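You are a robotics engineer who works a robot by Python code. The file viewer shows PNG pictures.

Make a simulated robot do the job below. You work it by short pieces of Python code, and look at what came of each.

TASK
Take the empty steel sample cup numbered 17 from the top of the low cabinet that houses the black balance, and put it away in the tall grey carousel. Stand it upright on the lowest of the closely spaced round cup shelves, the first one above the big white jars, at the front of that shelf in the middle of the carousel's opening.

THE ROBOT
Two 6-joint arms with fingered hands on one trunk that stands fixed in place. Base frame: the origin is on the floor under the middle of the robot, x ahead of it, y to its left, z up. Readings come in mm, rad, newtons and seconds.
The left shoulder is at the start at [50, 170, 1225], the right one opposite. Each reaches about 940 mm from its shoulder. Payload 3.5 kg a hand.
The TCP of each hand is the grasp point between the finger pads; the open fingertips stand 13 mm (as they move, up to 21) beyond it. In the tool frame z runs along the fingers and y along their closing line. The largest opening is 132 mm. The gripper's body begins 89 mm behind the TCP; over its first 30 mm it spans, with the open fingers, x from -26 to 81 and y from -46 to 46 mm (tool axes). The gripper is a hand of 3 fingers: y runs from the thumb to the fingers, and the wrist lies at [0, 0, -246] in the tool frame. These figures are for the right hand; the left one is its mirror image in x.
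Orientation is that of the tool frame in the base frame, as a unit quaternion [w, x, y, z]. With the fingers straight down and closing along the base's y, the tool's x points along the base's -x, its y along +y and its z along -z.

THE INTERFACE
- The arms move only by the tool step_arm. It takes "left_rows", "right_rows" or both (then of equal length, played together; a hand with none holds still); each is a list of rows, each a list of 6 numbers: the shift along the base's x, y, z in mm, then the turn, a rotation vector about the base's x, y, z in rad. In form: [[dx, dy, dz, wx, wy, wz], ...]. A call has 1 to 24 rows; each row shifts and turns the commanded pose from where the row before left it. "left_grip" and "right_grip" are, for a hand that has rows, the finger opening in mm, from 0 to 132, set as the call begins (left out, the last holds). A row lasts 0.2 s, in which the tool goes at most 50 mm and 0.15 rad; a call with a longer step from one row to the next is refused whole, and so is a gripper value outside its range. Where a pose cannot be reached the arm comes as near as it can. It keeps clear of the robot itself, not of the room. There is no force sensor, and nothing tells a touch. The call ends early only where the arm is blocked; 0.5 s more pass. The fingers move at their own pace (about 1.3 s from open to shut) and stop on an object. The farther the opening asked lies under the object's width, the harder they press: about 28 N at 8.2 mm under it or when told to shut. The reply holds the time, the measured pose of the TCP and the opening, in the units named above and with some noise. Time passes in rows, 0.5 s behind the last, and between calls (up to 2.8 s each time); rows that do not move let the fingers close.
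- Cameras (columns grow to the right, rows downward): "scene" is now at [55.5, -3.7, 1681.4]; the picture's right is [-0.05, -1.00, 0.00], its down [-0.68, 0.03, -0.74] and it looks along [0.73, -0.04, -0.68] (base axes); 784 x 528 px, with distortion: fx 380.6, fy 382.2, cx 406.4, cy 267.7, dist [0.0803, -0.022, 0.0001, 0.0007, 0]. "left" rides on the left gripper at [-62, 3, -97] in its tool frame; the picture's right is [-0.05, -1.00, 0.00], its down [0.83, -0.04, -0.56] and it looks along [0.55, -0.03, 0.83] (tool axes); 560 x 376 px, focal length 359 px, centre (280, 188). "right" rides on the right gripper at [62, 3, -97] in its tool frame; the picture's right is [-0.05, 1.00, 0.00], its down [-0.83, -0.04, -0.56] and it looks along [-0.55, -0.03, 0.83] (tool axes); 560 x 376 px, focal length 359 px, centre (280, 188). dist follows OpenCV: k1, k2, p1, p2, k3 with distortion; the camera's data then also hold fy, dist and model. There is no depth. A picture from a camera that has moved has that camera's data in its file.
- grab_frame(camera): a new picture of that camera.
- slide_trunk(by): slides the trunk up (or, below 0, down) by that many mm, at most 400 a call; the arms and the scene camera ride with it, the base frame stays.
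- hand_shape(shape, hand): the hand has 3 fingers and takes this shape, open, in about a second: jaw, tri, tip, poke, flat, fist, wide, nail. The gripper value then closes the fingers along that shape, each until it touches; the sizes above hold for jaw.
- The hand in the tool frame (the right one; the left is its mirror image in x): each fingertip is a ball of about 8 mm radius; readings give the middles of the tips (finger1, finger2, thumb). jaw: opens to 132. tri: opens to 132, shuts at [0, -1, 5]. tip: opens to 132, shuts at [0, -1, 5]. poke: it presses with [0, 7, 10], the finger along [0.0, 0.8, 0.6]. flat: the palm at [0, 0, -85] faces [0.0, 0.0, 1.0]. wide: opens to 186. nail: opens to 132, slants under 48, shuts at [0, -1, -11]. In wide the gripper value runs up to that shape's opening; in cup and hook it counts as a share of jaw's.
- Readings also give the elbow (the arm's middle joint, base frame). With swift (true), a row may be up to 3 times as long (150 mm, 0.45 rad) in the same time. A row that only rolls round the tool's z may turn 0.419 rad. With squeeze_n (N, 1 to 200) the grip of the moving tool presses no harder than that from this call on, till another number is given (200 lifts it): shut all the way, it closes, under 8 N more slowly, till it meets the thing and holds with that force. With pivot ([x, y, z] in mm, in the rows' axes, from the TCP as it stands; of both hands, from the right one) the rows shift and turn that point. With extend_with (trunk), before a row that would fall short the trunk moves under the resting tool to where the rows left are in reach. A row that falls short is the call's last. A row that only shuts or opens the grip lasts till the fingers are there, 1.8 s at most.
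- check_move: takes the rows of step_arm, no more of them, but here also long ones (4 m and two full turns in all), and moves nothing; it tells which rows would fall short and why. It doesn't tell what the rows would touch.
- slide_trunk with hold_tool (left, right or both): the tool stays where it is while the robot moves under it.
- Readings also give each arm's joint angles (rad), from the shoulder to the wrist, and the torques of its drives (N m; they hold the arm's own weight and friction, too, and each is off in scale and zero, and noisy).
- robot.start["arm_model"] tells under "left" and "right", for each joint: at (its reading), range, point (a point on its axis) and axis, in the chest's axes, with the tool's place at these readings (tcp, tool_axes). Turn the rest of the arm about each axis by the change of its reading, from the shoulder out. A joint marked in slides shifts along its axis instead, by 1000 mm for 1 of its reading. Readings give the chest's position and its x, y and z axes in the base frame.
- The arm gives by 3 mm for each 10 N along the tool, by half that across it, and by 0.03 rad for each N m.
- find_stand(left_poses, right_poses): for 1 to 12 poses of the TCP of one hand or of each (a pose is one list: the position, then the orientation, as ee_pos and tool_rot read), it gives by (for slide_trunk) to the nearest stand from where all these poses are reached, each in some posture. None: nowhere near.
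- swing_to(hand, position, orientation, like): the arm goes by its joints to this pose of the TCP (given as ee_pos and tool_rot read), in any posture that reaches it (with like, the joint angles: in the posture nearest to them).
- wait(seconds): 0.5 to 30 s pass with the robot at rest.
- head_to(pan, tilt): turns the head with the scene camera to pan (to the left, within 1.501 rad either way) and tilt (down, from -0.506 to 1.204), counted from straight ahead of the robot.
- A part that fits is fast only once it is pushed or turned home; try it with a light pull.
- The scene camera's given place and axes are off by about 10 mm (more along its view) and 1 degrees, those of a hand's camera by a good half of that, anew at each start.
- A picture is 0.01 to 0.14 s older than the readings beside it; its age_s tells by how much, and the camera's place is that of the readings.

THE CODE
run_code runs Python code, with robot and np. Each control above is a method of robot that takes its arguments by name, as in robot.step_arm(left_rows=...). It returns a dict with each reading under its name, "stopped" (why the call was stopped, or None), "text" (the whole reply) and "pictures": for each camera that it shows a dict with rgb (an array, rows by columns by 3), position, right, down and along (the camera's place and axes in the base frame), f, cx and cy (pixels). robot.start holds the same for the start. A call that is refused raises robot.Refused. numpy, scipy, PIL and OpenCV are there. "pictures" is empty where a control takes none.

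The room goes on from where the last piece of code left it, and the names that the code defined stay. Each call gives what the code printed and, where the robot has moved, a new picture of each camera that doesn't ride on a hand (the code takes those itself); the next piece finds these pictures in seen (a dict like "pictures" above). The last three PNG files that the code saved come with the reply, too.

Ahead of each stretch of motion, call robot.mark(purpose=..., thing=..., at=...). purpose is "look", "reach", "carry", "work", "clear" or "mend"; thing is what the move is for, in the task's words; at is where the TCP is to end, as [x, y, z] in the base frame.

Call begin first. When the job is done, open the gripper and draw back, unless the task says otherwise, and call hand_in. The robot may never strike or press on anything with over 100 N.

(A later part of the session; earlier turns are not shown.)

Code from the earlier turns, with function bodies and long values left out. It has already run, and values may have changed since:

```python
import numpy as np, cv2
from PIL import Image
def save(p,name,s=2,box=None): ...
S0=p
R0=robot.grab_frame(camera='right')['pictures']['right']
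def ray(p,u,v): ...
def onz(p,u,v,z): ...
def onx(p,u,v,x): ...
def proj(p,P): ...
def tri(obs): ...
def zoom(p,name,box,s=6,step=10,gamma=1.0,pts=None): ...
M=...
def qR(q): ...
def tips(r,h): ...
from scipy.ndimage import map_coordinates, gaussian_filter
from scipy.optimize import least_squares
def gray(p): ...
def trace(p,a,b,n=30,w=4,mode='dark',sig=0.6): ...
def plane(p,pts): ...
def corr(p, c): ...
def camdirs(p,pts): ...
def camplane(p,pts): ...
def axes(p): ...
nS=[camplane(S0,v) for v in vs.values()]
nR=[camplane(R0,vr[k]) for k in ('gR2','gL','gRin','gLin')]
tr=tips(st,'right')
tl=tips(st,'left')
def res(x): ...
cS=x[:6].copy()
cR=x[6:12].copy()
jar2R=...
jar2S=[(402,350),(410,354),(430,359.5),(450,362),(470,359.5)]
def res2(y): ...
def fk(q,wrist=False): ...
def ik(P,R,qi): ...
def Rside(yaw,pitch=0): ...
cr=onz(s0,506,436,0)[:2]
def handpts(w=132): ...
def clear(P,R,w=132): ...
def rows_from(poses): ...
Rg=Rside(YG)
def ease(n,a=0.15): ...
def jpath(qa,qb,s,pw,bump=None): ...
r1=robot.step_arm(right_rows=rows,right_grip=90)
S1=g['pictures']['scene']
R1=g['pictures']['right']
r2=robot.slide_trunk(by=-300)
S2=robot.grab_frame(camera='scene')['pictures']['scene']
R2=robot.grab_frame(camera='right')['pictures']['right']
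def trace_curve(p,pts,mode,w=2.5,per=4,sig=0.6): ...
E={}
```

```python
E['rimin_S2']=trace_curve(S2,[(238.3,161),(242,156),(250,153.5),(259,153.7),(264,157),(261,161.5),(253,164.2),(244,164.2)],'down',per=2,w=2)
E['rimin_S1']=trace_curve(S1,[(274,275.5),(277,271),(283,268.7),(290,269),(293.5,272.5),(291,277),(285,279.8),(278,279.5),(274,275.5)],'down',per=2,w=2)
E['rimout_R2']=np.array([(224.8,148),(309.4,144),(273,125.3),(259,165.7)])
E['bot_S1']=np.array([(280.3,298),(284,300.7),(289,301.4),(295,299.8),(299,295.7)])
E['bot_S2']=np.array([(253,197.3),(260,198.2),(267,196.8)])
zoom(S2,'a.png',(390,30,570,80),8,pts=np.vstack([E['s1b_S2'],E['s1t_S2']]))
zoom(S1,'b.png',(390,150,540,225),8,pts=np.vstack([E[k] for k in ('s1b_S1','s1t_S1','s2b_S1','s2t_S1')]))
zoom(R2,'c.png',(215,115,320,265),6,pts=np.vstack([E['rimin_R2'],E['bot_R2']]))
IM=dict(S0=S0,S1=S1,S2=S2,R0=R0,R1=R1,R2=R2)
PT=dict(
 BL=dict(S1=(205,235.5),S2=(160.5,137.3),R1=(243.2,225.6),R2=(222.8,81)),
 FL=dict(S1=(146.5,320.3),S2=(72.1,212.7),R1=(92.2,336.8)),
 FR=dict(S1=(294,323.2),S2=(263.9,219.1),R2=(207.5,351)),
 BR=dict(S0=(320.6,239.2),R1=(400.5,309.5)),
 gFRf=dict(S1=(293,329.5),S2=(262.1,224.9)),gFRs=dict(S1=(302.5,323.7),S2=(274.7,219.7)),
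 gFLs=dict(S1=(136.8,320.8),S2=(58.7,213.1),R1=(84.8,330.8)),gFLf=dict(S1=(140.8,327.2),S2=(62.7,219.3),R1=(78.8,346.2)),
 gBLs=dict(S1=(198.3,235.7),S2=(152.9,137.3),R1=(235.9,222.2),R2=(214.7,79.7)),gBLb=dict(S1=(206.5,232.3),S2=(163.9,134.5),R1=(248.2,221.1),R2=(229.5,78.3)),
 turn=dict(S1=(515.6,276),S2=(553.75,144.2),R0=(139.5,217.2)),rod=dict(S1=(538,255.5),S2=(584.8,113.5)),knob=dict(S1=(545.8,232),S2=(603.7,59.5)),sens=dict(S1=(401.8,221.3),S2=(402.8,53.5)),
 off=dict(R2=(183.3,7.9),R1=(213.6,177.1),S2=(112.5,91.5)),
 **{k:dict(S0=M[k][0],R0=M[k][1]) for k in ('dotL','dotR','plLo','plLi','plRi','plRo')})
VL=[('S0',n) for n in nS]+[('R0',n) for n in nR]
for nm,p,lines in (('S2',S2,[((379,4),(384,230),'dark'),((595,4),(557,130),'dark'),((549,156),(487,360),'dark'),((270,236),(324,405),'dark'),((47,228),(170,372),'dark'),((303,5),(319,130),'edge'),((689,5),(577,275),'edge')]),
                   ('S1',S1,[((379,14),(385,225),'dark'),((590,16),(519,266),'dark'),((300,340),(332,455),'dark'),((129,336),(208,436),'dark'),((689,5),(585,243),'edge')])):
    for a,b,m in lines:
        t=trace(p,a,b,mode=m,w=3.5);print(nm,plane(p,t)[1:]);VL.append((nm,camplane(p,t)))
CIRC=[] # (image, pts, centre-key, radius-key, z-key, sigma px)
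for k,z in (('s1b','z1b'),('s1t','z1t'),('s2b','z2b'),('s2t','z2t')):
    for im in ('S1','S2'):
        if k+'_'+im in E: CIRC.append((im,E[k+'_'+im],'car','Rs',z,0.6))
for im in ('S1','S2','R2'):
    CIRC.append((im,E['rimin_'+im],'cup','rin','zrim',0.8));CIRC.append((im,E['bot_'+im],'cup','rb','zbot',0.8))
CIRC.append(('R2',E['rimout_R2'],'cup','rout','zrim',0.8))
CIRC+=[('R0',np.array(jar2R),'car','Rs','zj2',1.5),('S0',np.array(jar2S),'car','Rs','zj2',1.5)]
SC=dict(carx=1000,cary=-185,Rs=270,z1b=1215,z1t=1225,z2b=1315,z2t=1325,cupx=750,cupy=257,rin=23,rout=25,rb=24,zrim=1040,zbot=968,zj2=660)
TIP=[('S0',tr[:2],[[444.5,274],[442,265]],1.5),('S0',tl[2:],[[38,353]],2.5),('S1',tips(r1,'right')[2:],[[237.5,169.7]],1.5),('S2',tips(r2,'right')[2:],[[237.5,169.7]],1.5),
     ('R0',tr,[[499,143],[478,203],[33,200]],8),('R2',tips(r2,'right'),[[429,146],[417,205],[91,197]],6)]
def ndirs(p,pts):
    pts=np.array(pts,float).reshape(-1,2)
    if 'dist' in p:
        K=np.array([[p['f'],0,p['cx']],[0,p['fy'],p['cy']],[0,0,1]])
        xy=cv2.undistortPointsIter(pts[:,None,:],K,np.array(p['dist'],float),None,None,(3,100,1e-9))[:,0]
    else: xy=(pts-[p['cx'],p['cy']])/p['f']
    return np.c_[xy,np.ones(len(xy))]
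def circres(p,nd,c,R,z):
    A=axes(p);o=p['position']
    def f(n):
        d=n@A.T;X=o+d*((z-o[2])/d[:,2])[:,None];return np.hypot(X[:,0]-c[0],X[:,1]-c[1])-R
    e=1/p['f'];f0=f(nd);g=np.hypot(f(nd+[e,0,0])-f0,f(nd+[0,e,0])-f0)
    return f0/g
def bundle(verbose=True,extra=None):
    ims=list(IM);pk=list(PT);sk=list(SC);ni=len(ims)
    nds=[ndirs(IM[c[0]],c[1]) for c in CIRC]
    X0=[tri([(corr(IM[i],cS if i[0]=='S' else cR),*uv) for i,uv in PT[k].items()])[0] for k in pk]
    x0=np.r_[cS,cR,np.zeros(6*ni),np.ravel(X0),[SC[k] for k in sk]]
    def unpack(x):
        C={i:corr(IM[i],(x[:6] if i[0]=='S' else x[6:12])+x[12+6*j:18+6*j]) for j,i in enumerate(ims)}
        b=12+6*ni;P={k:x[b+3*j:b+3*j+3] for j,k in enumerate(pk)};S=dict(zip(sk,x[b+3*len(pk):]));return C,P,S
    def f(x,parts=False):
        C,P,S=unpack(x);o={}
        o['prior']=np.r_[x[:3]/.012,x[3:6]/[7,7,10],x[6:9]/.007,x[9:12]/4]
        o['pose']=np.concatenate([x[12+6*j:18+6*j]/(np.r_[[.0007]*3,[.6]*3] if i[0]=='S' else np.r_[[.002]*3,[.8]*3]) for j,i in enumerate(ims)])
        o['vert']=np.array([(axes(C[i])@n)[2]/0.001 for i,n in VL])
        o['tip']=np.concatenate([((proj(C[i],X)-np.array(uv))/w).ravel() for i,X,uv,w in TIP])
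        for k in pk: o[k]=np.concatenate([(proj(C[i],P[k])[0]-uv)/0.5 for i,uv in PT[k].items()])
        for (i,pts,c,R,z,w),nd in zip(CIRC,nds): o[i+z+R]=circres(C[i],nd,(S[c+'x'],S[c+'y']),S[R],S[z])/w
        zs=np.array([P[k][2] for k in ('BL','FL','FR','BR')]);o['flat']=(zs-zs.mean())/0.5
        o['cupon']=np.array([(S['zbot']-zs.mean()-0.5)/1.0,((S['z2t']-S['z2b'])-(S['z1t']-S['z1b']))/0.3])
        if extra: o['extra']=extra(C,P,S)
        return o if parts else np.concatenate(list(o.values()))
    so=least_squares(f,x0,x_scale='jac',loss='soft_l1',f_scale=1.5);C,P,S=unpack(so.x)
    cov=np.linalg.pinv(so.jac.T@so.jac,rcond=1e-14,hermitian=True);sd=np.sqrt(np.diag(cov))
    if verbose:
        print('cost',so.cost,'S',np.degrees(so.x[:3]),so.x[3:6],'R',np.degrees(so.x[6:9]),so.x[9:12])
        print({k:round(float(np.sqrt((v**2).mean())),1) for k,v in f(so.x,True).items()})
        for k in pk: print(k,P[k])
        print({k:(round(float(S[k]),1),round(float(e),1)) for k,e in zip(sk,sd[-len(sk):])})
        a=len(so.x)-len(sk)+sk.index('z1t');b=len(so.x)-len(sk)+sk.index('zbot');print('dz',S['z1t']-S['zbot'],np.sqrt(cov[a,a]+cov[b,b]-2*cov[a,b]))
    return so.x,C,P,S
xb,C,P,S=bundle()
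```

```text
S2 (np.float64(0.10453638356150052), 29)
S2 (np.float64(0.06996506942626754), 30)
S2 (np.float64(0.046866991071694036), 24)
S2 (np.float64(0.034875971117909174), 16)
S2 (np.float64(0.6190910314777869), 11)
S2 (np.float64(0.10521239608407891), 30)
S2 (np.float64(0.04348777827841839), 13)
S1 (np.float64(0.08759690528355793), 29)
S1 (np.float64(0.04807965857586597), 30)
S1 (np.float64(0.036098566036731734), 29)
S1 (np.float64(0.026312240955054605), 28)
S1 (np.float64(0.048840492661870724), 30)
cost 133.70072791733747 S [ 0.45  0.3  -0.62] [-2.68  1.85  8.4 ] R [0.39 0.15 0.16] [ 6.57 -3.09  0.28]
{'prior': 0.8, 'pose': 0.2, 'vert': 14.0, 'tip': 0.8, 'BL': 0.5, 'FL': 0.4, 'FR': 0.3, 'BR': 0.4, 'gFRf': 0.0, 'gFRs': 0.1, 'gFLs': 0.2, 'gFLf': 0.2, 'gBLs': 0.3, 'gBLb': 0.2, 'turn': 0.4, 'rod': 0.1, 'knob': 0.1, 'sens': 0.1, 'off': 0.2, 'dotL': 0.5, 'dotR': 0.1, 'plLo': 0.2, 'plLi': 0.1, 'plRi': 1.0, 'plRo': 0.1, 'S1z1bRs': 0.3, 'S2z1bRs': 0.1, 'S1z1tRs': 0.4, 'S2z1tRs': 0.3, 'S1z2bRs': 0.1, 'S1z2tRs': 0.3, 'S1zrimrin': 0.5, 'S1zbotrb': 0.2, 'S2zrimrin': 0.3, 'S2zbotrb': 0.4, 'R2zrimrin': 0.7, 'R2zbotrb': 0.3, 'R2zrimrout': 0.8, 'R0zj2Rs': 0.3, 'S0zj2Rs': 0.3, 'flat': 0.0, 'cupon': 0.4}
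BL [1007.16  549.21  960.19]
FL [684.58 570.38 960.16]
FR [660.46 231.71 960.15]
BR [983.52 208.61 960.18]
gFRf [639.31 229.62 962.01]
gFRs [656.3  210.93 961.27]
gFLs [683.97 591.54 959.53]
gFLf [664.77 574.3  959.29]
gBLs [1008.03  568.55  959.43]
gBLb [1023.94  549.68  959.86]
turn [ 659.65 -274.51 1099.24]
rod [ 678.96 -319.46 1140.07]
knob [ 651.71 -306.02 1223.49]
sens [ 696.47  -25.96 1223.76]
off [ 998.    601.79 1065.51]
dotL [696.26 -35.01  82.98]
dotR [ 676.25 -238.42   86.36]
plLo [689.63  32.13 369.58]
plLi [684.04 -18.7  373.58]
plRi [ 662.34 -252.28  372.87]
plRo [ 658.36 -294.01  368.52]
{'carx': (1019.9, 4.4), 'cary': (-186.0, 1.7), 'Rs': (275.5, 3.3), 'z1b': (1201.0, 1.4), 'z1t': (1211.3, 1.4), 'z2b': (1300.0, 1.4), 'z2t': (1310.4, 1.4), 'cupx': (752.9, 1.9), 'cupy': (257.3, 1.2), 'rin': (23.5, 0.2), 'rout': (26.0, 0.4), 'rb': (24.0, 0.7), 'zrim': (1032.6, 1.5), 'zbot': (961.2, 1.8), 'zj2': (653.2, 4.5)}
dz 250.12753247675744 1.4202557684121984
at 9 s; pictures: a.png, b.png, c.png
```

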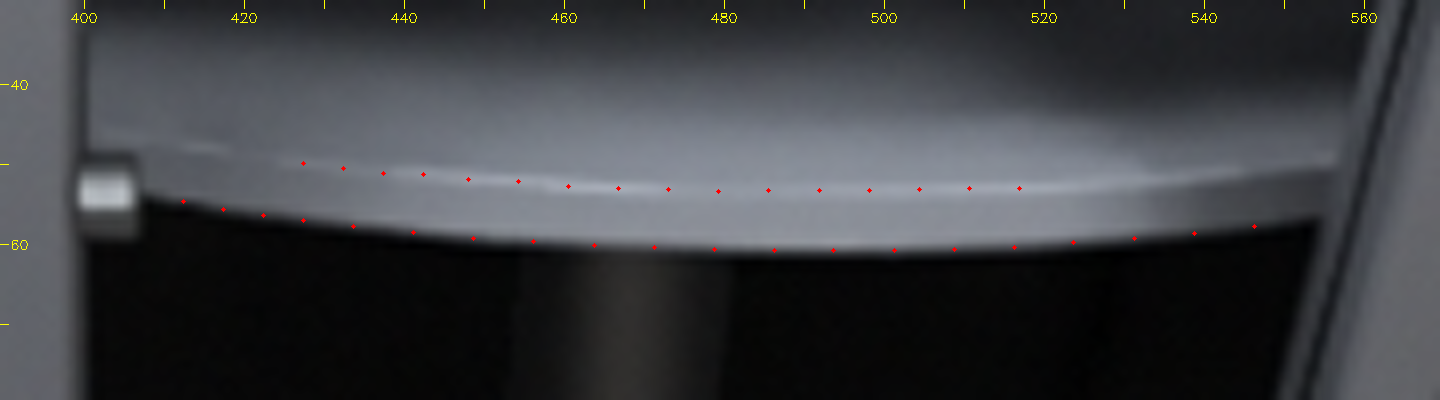

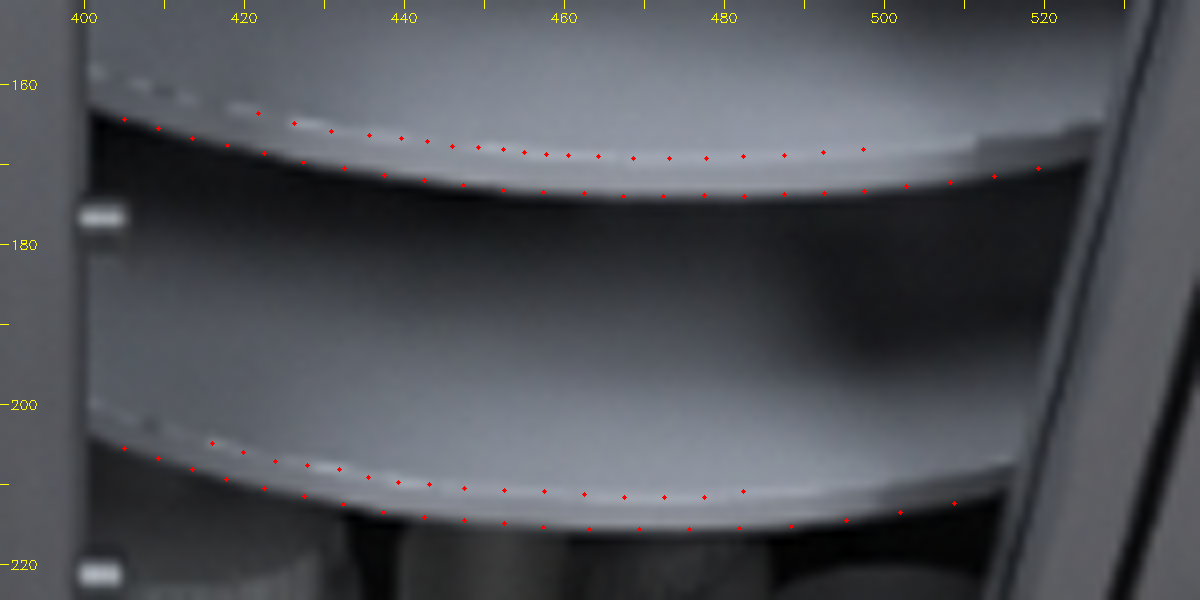

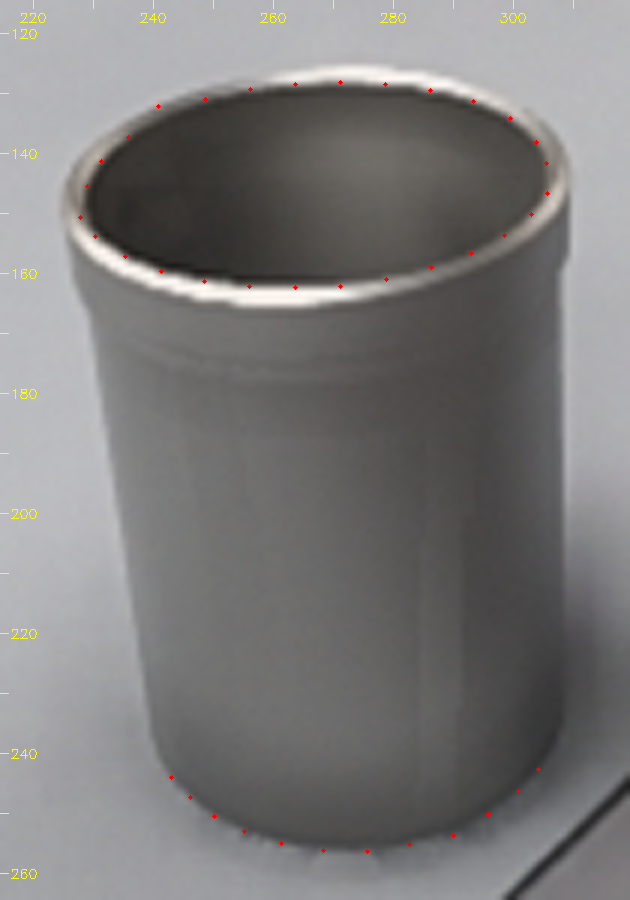

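```python
VL=[(i,n) for i,n in VL if abs((axes(C[i])@n)[2])<0.004];print(len(VL))
SC.update(S);cS=xb[:6].copy();cR=xb[6:12].copy()
xb,C,P,S=bundle()
SC.update(S);cS=xb[:6].copy();cR=xb[6:12].copy()
def bez(pts,t):
    pts=[np.array(p,float) for p in pts]
    while len(pts)>1: pts=[a*(1-t)+b*t for a,b in zip(pts[:-1],pts[1:])]
    return pts[0]
def pose(r): return np.array(r['right_ee_pos']),qR(r['right_tool_rot'])
ZT=np.mean([P[k][2] for k in ('BL','FL','FR','BR')])
G=np.array([S['cupx'],S['cupy'],ZT+42]);print('G',G)
assert np.linalg.norm(G-[753,257,1002])<6
Pc,Rc=pose(r2)
cmdP=Pc.copy();cmdR=Rg.copy()
mid=G-Rg[:,2]*55+[0,0,4]
poses=[(bez([Pc,mid,G],t),Rg) for t in ease(7,0.3)]
rows=rows_from(poses);print(np.array(rows))
ck=robot.check_move(right_rows=rows)['text'];print(ck)
assert 'every row is in reach' in ck
robot.mark(purpose='reach',thing='steel sample cup 17',at=[float(v) for v in G])
r3=robot.step_arm(right_rows=rows);print(r3['text'])
S3=robot.grab_frame(camera='scene')['pictures']['scene']
R3=robot.grab_frame(camera='right')['pictures']['right']
zoom(S3,'a.png',(200,120,400,290),6);save(R3,'b.png',2)
```

```text
21
cost 30.002039721677413 S [ 0.47  0.32 -0.61] [-3.11  2.02  8.86] R [0.37 0.19 0.16] [ 6.45 -3.37  0.32]
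{'prior': 0.8, 'pose': 0.2, 'vert': 0.4, 'tip': 0.8, 'BL': 0.5, 'FL': 0.4, 'FR': 0.3, 'BR': 0.3, 'gFRf': 0.0, 'gFRs': 0.1, 'gFLs': 0.2, 'gFLf': 0.2, 'gBLs': 0.3, 'gBLb': 0.2, 'turn': 0.3, 'rod': 0.1, 'knob': 0.1, 'sens': 0.1, 'off': 0.2, 'dotL': 0.4, 'dotR': 0.0, 'plLo': 0.3, 'plLi': 0.1, 'plRi': 0.9, 'plRo': 0.1, 'S1z1bRs': 0.3, 'S2z1bRs': 0.1, 'S1z1tRs': 0.4, 'S2z1tRs': 0.3, 'S1z2bRs': 0.1, 'S1z2tRs': 0.3, 'S1zrimrin': 0.5, 'S1zbotrb': 0.2, 'S2zrimrin': 0.3, 'S2zbotrb': 0.4, 'R2zrimrin': 0.7, 'R2zbotrb': 0.3, 'R2zrimrout': 0.8, 'R0zj2Rs': 0.3, 'S0zj2Rs': 0.2, 'flat': 0.0, 'cupon': 0.4}
BL [1007.32  548.94  960.42]
FL [684.83 570.12 960.38]
FR [660.58 231.72 960.4 ]
BR [983.67 208.51 960.42]
gFRf [639.53 229.63 962.18]
gFRs [656.47 210.93 961.48]
gFLs [684.27 591.33 959.66]
gFLf [665.07 574.1  959.42]
gBLs [1008.21  568.29  959.66]
gBLb [1024.1   549.42  960.09]
turn [ 659.2  -274.1  1099.69]
rod [ 678.67 -318.99 1140.39]
knob [ 651.46 -305.57 1223.68]
sens [ 696.36  -25.76 1223.89]
off [ 998.23  601.61 1065.66]
dotL [697.08 -34.42  83.14]
dotR [ 677.22 -237.87   85.88]
plLo [690.09  32.53 370.19]
plLi [684.53 -18.27 374.08]
plRi [ 663.04 -251.77  372.67]
plRo [ 659.06 -293.54  368.32]
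{'carx': (1019.3, 4.4), 'cary': (-185.7, 1.7), 'Rs': (275.3, 3.3), 'z1b': (1201.2, 1.4), 'z1t': (1211.6, 1.4), 'z2b': (1300.1, 1.4), 'z2t': (1310.5, 1.4), 'cupx': (753.0, 1.9), 'cupy': (257.2, 1.2), 'rin': (23.5, 0.2), 'rout': (26.0, 0.4), 'rb': (23.9, 0.7), 'zrim': (1032.8, 1.5), 'zbot': (961.5, 1.8), 'zj2': (654.8, 4.5)}
dz 250.10143342679532 1.4156715442864929
G [ 752.98  257.21 1002.4 ]
[[  6.24   5.09  -9.77   0.     0.     0.  ]
 [ 10.96   8.8  -14.89   0.     0.     0.  ]
 [ 14.16  11.13 -15.3    0.     0.     0.  ]
 [ 14.67  11.28 -11.62   0.     0.     0.  ]
 [ 15.18  11.43  -7.94   0.     0.     0.  ]
 [ 12.51   9.25  -3.71   0.     0.     0.  ]
 [  7.45   5.44  -1.08   0.     0.     0.  ]]
every row is in reach
right fingertips at the last pose, as now bent (base frame): [[788.0, 217.0, 1015.0], [788.0, 217.0, 991.0], [723.0, 303.0, 1003.0]]
time: 12.0
left_ee_pos: [415.5, 568.5, 915.3]
left_tool_rot: [0.0, 0.0, 1.0, -0.001]
left_width: 132.1
left_shape: jaw
left_fingertips: [[-12.2, 73.0, 4.9], [12.9, 73.5, 4.6], [0.1, -75.1, 4.1]]
left_joint angles: [0.829, 1.983, 0.0, 0.169, 0.0, -1.984, 0.742]
left_joint torques: [0.12, 14.57, -0.29, 13.94, 0.08, -0.04, 0.03]
left_elbow: [353.8, 501.4, 1124.6]
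right_ee_pos: [751.6, 256.7, 1002.3]
right_tool_rot: [-0.218, 0.673, 0.22, 0.671]
right_width: 87.9
right_shape: jaw
right_fingertips: [[12.2, 52.7, 6.0], [-11.8, 53.1, 5.2], [-0.5, -54.1, 3.2]]
right_joint angles: [-0.51, 1.703, 0.0, 0.159, 0.721, -0.18, 0.855]
right_joint torques: [0.99, 14.62, 0.18, 3.25, -0.06, 0.83, -0.02]
right_elbow: [468.6, 60.2, 991.7]
right joints allow a turn about the tool's z of: [2.094, -3.84]
trunk travel left (down, up): [-410.0, 300.0]
chest position: [1.1, 1.4, 927.6]
chest axes: [[1.0, 0.0, -0.0008], [0.0, 1.0, -0.0009], [0.0008, 0.0009, 1.0]]
head pan, tilt: [-0.049, 0.744]
at 12 s; pictures: scene, a.png, b.png
```

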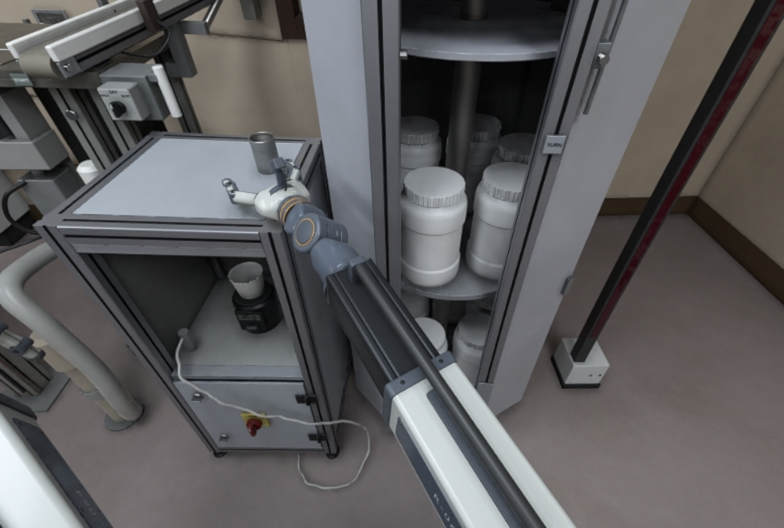

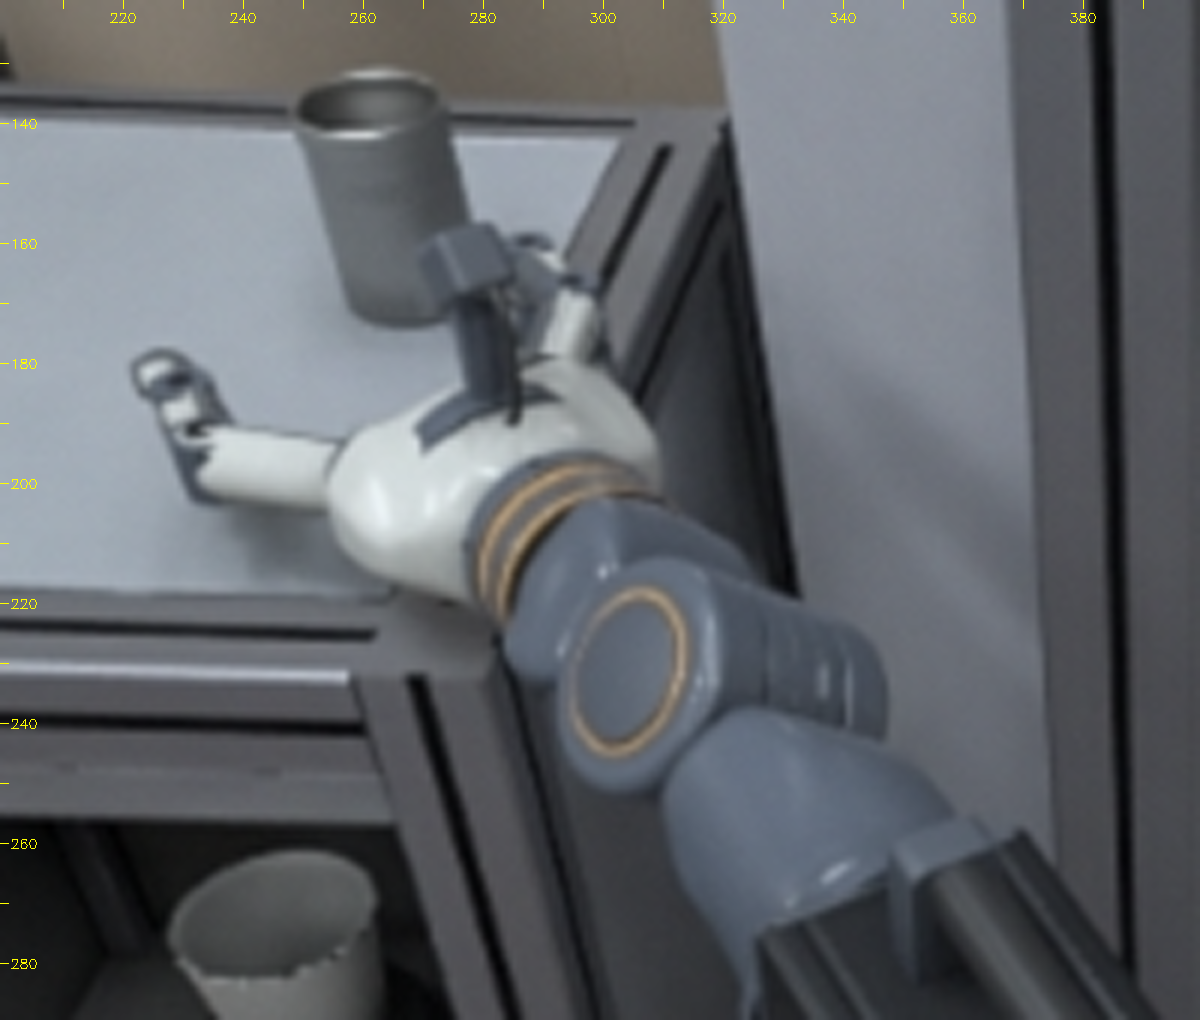

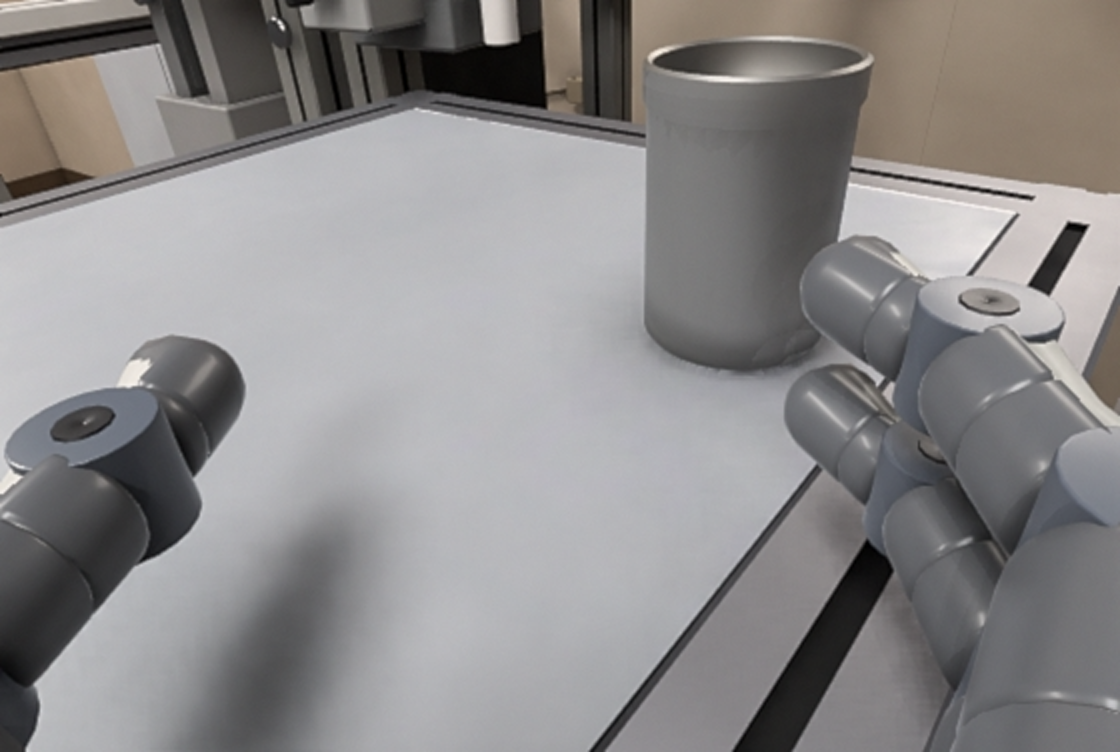

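```python
S3b=robot.grab_frame(camera='scene')['pictures']['scene']
R3b=robot.grab_frame(camera='right')['pictures']['right']
for a,b,box in ((S3,S3b,(245,125,280,175)),(R3,R3b,(310,10,445,195))):
    d=np.abs(gray(a)-gray(b))[box[1]:box[3],box[0]:box[2]];print(d.mean(),d.max())
d=np.abs(gaussian_filter(gray(S2)-gray(S3b),1));Image.fromarray(np.clip(d*5,0,255).astype(np.uint8)).save('c.png')
zoom(R3b,'a.png',(300,5,460,200),6)
zoom(S3b,'b.png',(235,120,295,185),14,step=5)
```

```text
0.7455238095238097 3.3333333333333144
5.975241908575243 14.333333333333343
at 12 s; pictures: c.png, a.png, b.png
```

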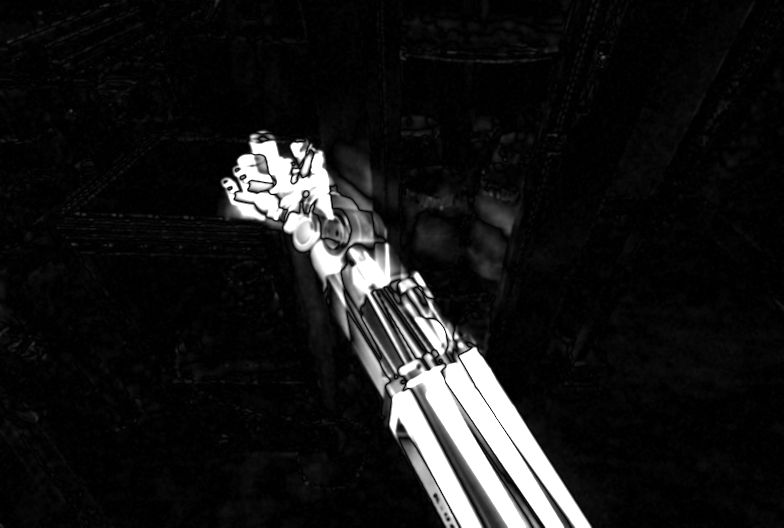

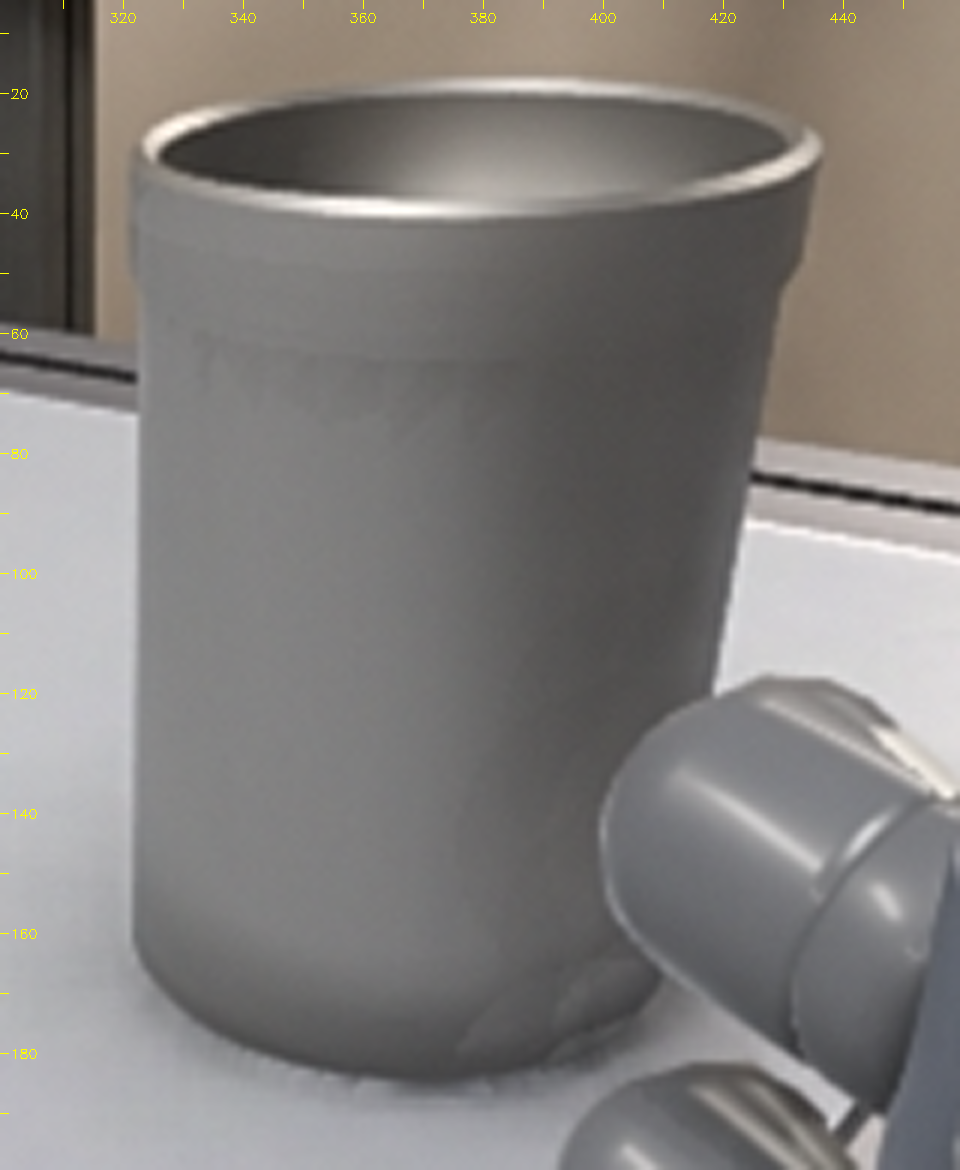

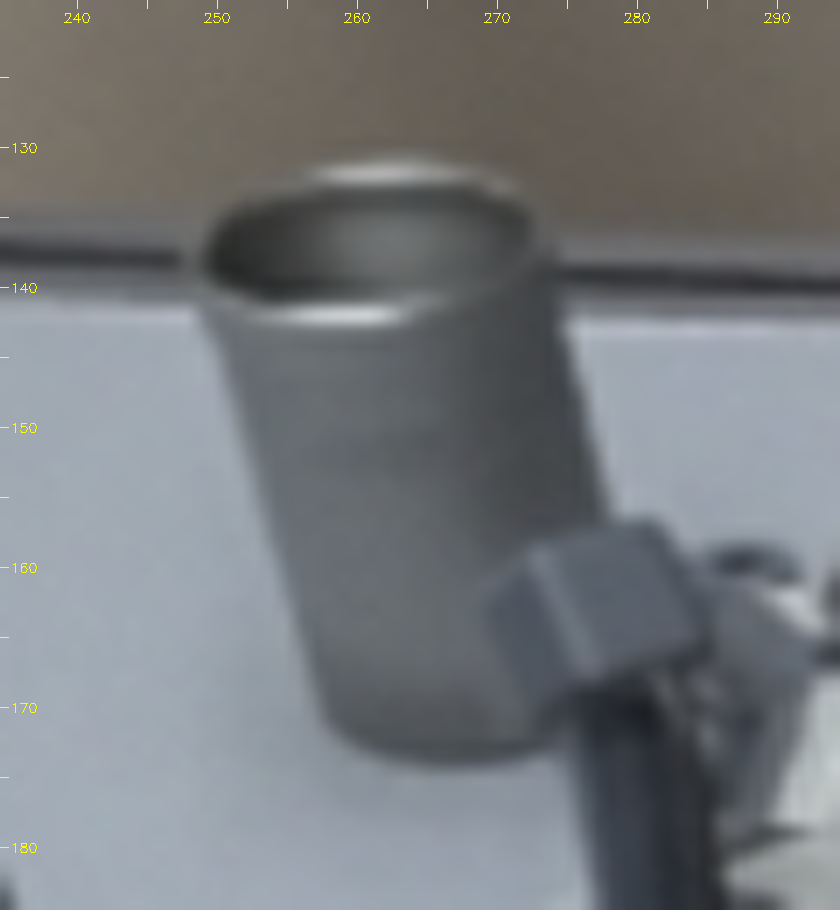

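```python
IM['R3']=R3b;IM['S3']=S3b
PT['BL']['R3']=(207.5,54);PT['BR']['R3']=(506.5,106);PT['BR']['S3']=(303,142)
PT['BL']['S3']=PT['BL']['S2'];PT['FL']['S3']=PT['FL']['S2'];PT['turn']['S3']=PT['turn']['S2']
E['rimout_R3']=np.array([(323,29),(330,24),(345,20.3),(365,18),(388,17.3),(410,18.8),(428,23),(436.3,28.5),(428,35),(410,39),(385,41),(360,40.5),(340,37.7),(328,34.3)])
E['bot_R3']=np.array([(325,168),(333,175.5),(345,181),(360,184),(372,184.6),(388,182.5),(400,177.5)])
E['rimin_S3']=np.array([(249,138),(252,134.5),(262,132.7),(270,134),(272.7,136.5),(267,140.3),(259,141.2),(252,140.7)])
E['bot_S3']=np.array([(258.7,172),(262,173.7),(267,174.3),(273,173.3)])
CIRC+=[('R3',E['rimout_R3'],'c2','rout','zrim',1.0),('R3',E['bot_R3'],'c2','rb','zbot',1.0),('S3',E['rimin_S3'],'c2','rin','zrim',.8),('S3',E['bot_S3'],'c2','rb','zbot',.8)]
SC.update(c2x=835,c2y=265)
TIP.append(('S3',tips(r3,'right')[2:],[[226.3,181.8]],1.5))
xb,C,P,S=bundle()
Pc,Rc=pose(r3);print('cup in tool',(np.array([S['c2x'],S['c2y'],Pc[2]])-Pc)@Rc)
```

```text
cost 39.995405968147224 S [ 0.47  0.31 -0.61] [-2.94  1.89  9.19] R [0.39 0.21 0.13] [ 6.23 -3.23  0.5 ]
{'prior': 0.8, 'pose': 0.2, 'vert': 0.4, 'tip': 0.7, 'BL': 0.6, 'FL': 0.4, 'FR': 0.3, 'BR': 0.7, 'gFRf': 0.0, 'gFRs': 0.1, 'gFLs': 0.2, 'gFLf': 0.2, 'gBLs': 0.3, 'gBLb': 0.2, 'turn': 0.3, 'rod': 0.1, 'knob': 0.0, 'sens': 0.1, 'off': 0.2, 'dotL': 0.4, 'dotR': 0.0, 'plLo': 0.3, 'plLi': 0.1, 'plRi': 0.9, 'plRo': 0.1, 'S1z1bRs': 0.3, 'S2z1bRs': 0.1, 'S1z1tRs': 0.4, 'S2z1tRs': 0.3, 'S1z2bRs': 0.1, 'S1z2tRs': 0.3, 'S1zrimrin': 0.5, 'S1zbotrb': 0.3, 'S2zrimrin': 0.3, 'S2zbotrb': 0.3, 'R2zrimrin': 0.7, 'R2zbotrb': 0.4, 'R2zrimrout': 0.8, 'R0zj2Rs': 0.3, 'S0zj2Rs': 0.2, 'R3zrimrout': 0.9, 'R3zbotrb': 0.2, 'S3zrimrin': 0.6, 'S3zbotrb': 0.3, 'flat': 0.2, 'cupon':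 1.0}
BL [1007.79  549.39  959.89]
FL [685.12 569.89 960.06]
FR [660.72 231.81 960.12]
BR [984.28 208.69 960.01]
gFRf [639.52 229.38 962.25]
gFRs [656.45 210.7  961.55]
gFLs [684.45 591.17 959.5 ]
gFLf [665.26 573.95 959.25]
gBLs [1008.26  568.15  959.57]
gBLb [1024.16  549.29  960.01]
turn [ 659.29 -274.2  1099.76]
rod [ 678.76 -318.99 1140.37]
knob [ 651.58 -305.59 1223.62]
sens [ 696.41  -25.88 1223.83]
off [ 998.19  601.45 1065.56]
dotL [697.04 -34.55  83.53]
dotR [ 677.32 -237.96   86.03]
plLo [690.03  32.37 370.52]
plLi [684.51 -18.41 374.36]
plRi [ 663.16 -251.87  372.78]
plRo [ 659.21 -293.64  368.37]
{'carx': (1019.3, 4.3), 'cary': (-185.7, 1.6), 'Rs': (275.2, 3.2), 'z1b': (1201.2, 1.3), 'z1t': (1211.5, 1.3), 'z2b': (1300.1, 1.3), 'z2t': (1310.4, 1.3), 'cupx': (752.3, 1.7), 'cupy': (256.6, 1.1), 'rin': (23.4, 0.2), 'rout': (25.8, 0.3), 'rb': (23.5, 0.5), 'zrim': (1033.3, 1.3), 'zbot': (961.9, 1.6), 'zj2': (654.9, 4.4), 'c2x': (850.0, 2.1), 'c2y': (261.2, 1.2)}
dz 249.65059925062064 1.2518955288117004
cup in tool [ 0.19 54.31 82.13]
at 12 s; pictures: none, as the robot has not moved
```

```python
SC.update(S);cS=xb[:6].copy();cR=xb[6:12].copy()
def vline(p,a,b,mode='edge',w=4):
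    t=trace(p,a,b,mode=mode,w=w);n,e,c=plane(p,t);return n[:2],n[:2]@p['position'][:2],e
Ls=[vline(C['S2'],(303,5),(319,130)),vline(C['R1'],(558,10),(513,135)),vline(C['R2'],(548,10),(510,135))]
print([l[2] for l in Ls]);corner=np.linalg.lstsq(np.array([l[0] for l in Ls]),np.array([l[1] for l in Ls]),rcond=None)[0];print('corner',corner)
for nm,uv,dx in (('thumb knuckle outer',(231,200),0),('thumb joint',(225,187),0),('finger knuckle',(299.5,170),12)):
    print(nm,(onz(C['S3'],*uv,Pc[2]+dx)-Pc)@Rc)
CAR=np.array([[690,32],corner,corner+[300,-25],cr+[300,-30],cr,[659,-294]],np.float32)
ZT=960.2
G=np.array([S['c2x'],S['c2y'],ZT+42.5])
cmdP=np.array([752.98,257.21,1002.4])
dl=(G-Pc)@Rg
ctrl=[Pc,Pc+Rg@[0,dl[1]*0.8,12],Pc+Rg@[0,dl[1],30],G]
poses=[(bez(ctrl,t),Rg) for t in ease(7,0.3)]
for t in np.linspace(0,1,11):
    Pp=bez(ctrl,t);c=(G-Pp)@Rg
    print(round(t,1),Pp,'tip-cup',round(min(np.hypot(c[1]-y,c[2]-5) for y in (53,-54))-26-10,1),'carousel',np.round(clear(Pp,Rg,110)))
rows=rows_from(poses);print(np.array(rows))
print(robot.check_move(right_rows=rows)['text'],ik(G+[0,0,297.5],Rg,r3['right_joint angles'])[0])
```

```text
[np.float64(0.10521739697372479), np.float64(0.05186956620455068), np.float64(0.031063827757971008)]
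corner [851.67 139.18]
thumb knuckle outer [ -0.1  -70.92 -62.76]
thumb joint [  0.07 -63.41 -13.66]
finger knuckle [ 11.68  65.98 -56.12]
0.0 [ 751.6  256.7 1002.3] tip-cup 41.2 carousel [ 79. 957.]
0.1 [ 761.76  249.19 1002.3 ] tip-cup 38.2 carousel [ 67. 957.]
0.2 [ 771.28  243.47 1002.3 ] tip-cup 36.2 carousel [ 57. 957.]
0.3 [ 780.37  239.52 1002.31] tip-cup 34.6 carousel [ 49. 957.]
0.4 [ 789.25  237.35 1002.33] tip-cup 32.7 carousel [ 42. 957.]
0.5 [ 798.13  236.94 1002.35] tip-cup 30.3 carousel [ 37. 957.]
0.6 [ 807.21  238.3  1002.39] tip-cup 27.3 carousel [ 33. 957.]
0.7 [ 816.73  241.41 1002.44] tip-cup 23.8 carousel [ 30. 957.]
0.8 [ 826.88  246.27 1002.5 ] tip-cup 20.2 carousel [ 31. 958.]
0.9 [ 837.89  252.87 1002.59] tip-cup 17.5 carousel [ 37. 958.]
1.0 [ 849.96  261.21 1002.7 ] tip-cup 17.2 carousel [ 47. 958.]
[[ 8.62 -6.45  0.    0.    0.    0.  ]
 [13.73 -8.1   0.    0.    0.    0.  ]
 [16.16 -4.91  0.02  0.    0.    0.  ]
 [16.22  0.86  0.05  0.    0.    0.  ]
 [17.54  6.59  0.1   0.    0.    0.  ]
 [15.83  9.38  0.12  0.    0.    0.  ]
 [10.26  7.15  0.09  0.    0.    0.  ]]
every row is in reach
right fingertips at the last pose, as now bent (base frame): [[886.0, 222.0, 1016.0], [886.0, 222.0, 992.0], [822.0, 307.0, 1004.0]] [-0.45  1.68  0.    0.25  1.03 -0.21  0.55]
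at 12 s; pictures: scene
```

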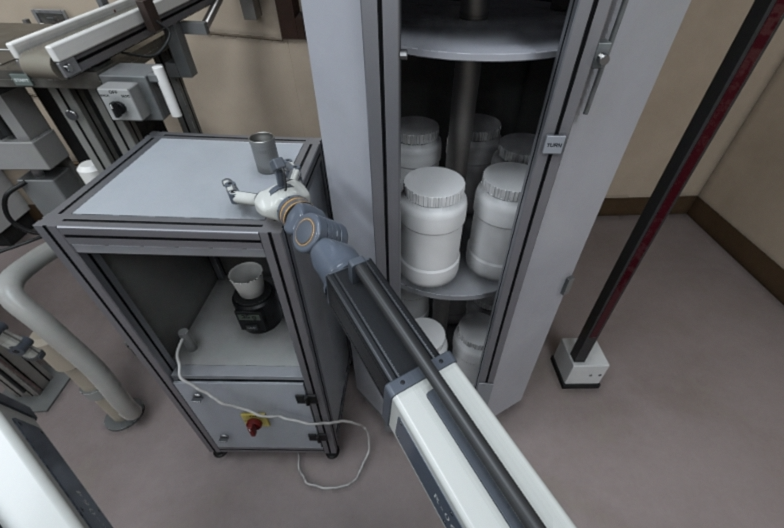

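```python
ctrl=[Pc,Pc+Rg@[0,dl[1]*0.55,18],Pc+Rg@[0,dl[1],46],G]
tt=np.linspace(0,1,21)
print(min(min(np.hypot(c[1]-y,c[2]-5) for y in (53,-54))-36 for c in [(G-bez(ctrl,t))@Rg for t in tt]),min(clear(bez(ctrl,t),Rg,110)[0] for t in tt))
poses=[(bez(ctrl,t),Rg) for t in ease(6,0.3)]
rows=rows_from(poses)
ck=robot.check_move(right_rows=rows)['text'];assert 'every row is in reach' in ck
robot.mark(purpose='reach',thing='steel sample cup 17',at=[float(v) for v in G])
r4=robot.step_arm(right_rows=rows);print(r4['text'])
S4=robot.grab_frame(camera='scene')['pictures']['scene']
R4=robot.grab_frame(camera='right')['pictures']['right']
zoom(S4,'a.png',(210,110,400,270),6);save(R4,'b.png',2)
```

```text
16.52820477364871 34.2915167144811
time: 13.8
left_ee_pos: [415.6, 568.5, 915.2]
left_tool_rot: [0.0, 0.0, 1.0, -0.001]
left_width: 132.1
left_shape: jaw
left_fingertips: [[-12.2, 73.0, 4.9], [12.9, 73.5, 4.6], [0.1, -75.1, 4.1]]
left_joint angles: [0.829, 1.983, 0.0, 0.169, 0.0, -1.983, 0.742]
left_joint torques: [-0.36, 14.75, -0.76, 14.36, 0.1, -0.01, -0.05]
left_elbow: [353.8, 501.4, 1124.6]
right_ee_pos: [848.6, 261.3, 1003.1]
right_tool_rot: [-0.218, 0.673, 0.219, 0.672]
right_width: 87.9
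right_shape: jaw
right_fingertips: [[12.2, 52.7, 6.0], [-11.8, 53.1, 5.2], [-0.5, -54.1, 3.2]]
right_joint angles: [-0.445, 1.688, 0.0, 0.248, 0.998, -0.218, 0.581]
right_joint torques: [1.22, 17.07, 0.31, 3.09, 0.08, 0.59, 0.06]
right_elbow: [556.4, 76.7, 993.0]
right joints allow a turn about the tool's z of: [2.443, -3.665]
trunk travel left (down, up): [-410.0, 300.0]
chest position: [1.1, 1.4, 927.6]
chest axes: [[1.0, 0.0, -0.0009], [0.0, 1.0, -0.0009], [0.0009, 0.0009, 1.0]]
head pan, tilt: [-0.049, 0.744]
at 14 s; pictures: scene, a.png, b.png
```

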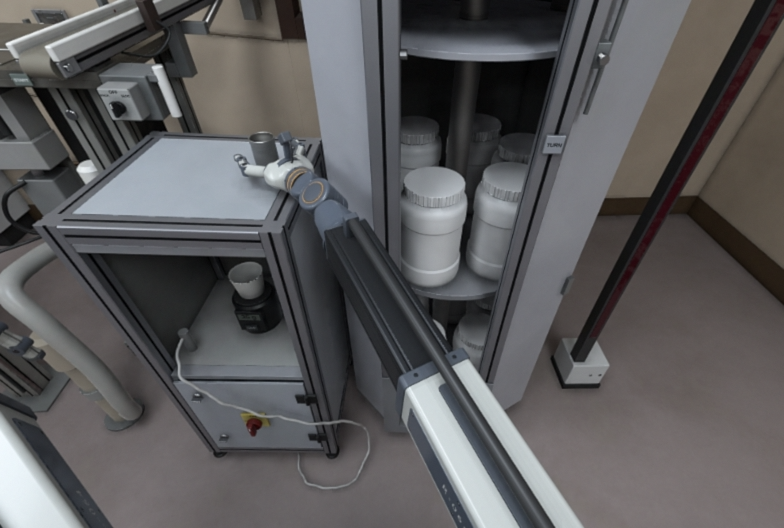

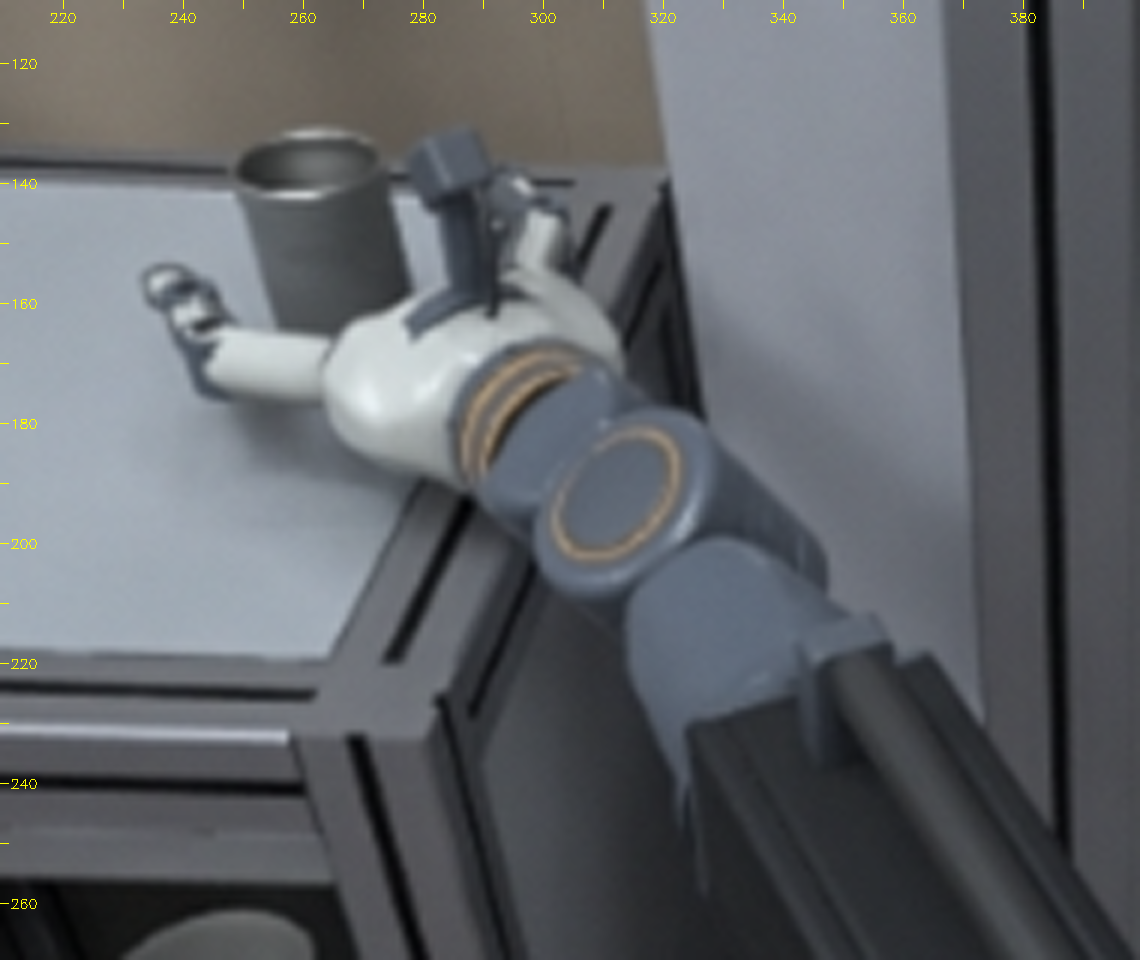

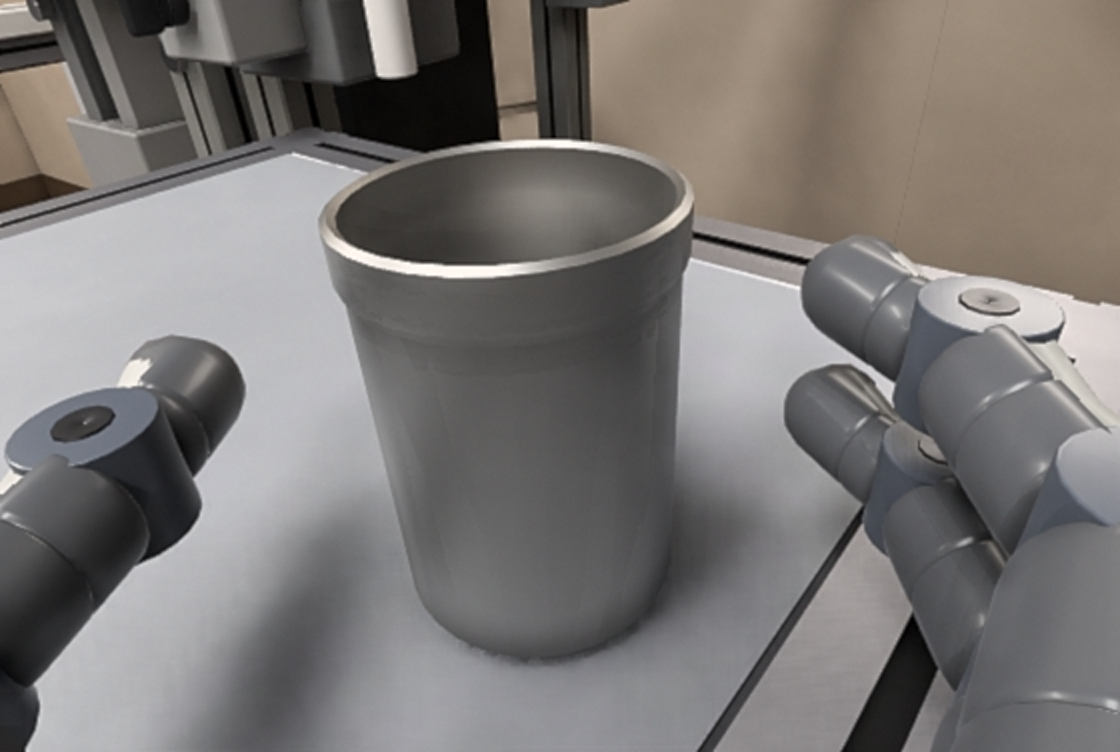

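```python
def rimfit(p,pts,c,R,z,fixR=True):
    nd=ndirs(p,pts)
    so=least_squares(lambda y:circres(p,nd,y[:2],R,y[2]),[c[0],c[1],z]);return so.x,float(np.sqrt((so.fun**2).mean()))
rim0=[(167.5,111),(174,96),(195,84),(225,76),(265,73),(300,76.5),(328,86),(340,99),(333,112),(310,123),(275,130.5),(235,132.3),(200,129),(176,121),(167.5,111)]
def rimpts(p,init=rim0,w=4): return trace_curve(p,init,'down',per=3,w=w,sig=0.8)
E['rimin_R4']=rimpts(R4)
p4=corr(R4,cR);Pc,Rc=pose(r4)
y,e=rimfit(p4,E['rimin_R4'],G,S['rin'],S['zrim']);ct=(y-Pc)@Rc;print(y,e,'rim centre in tool',ct)
zoom(R4,'a.png',(145,55,365,160),5,pts=E['rimin_R4'])
assert abs(ct[1])<3 and -3<ct[2]<7
robot.mark(purpose='reach',thing='steel sample cup 17',at=[float(v) for v in G])
r5=robot.step_arm(right_rows=[[0,0,0,0,0,0]],right_grip=0,squeeze_n=20);print(r5['text'])
R5=robot.grab_frame(camera='right')['pictures']['right'];save(R5,'b.png',2)
```

```text
[ 851.16  262.29 1033.98] 0.6493818873242176 rim centre in tool [30.89  0.73  2.6 ]
time: 16.5
left_ee_pos: [415.6, 568.5, 915.2]
left_tool_rot: [0.0, 0.0, 1.0, -0.001]
left_width: 132.1
left_shape: jaw
left_fingertips: [[-12.2, 73.0, 4.9], [12.9, 73.5, 4.6], [0.1, -75.1, 4.1]]
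left_joint angles: [0.829, 1.983, 0.0, 0.169, 0.0, -1.983, 0.742]
left_joint torques: [-0.52, 14.6, -0.6, 13.57, 0.12, -0.04, -0.09]
left_elbow: [353.8, 501.4, 1124.6]
right_ee_pos: [848.7, 261.5, 1003.2]
right_tool_rot: [-0.217, 0.674, 0.22, 0.671]
right_width: 46.2
right_shape: jaw
right_fingertips: [[12.2, 29.8, 4.3], [-12.5, 30.4, 5.0], [0.1, -33.2, 3.4]]
right_joint angles: [-0.445, 1.688, 0.0, 0.248, 0.998, -0.218, 0.581]
right_joint torques: [0.96, 16.45, 0.26, 3.12, 0.22, 0.61, -0.08]
right_elbow: [556.4, 76.7, 993.0]
right joints allow a turn about the tool's z of: [2.443, -3.665]
trunk travel left (down, up): [-410.0, 300.0]
chest position: [1.2, 1.4, 927.6]
chest axes: [[1.0, 0.0, -0.001], [0.0, 1.0, -0.0009], [0.001, 0.0009, 1.0]]
head pan, tilt: [-0.049, 0.744]
at 17 s; pictures: scene, a.png, b.png
```

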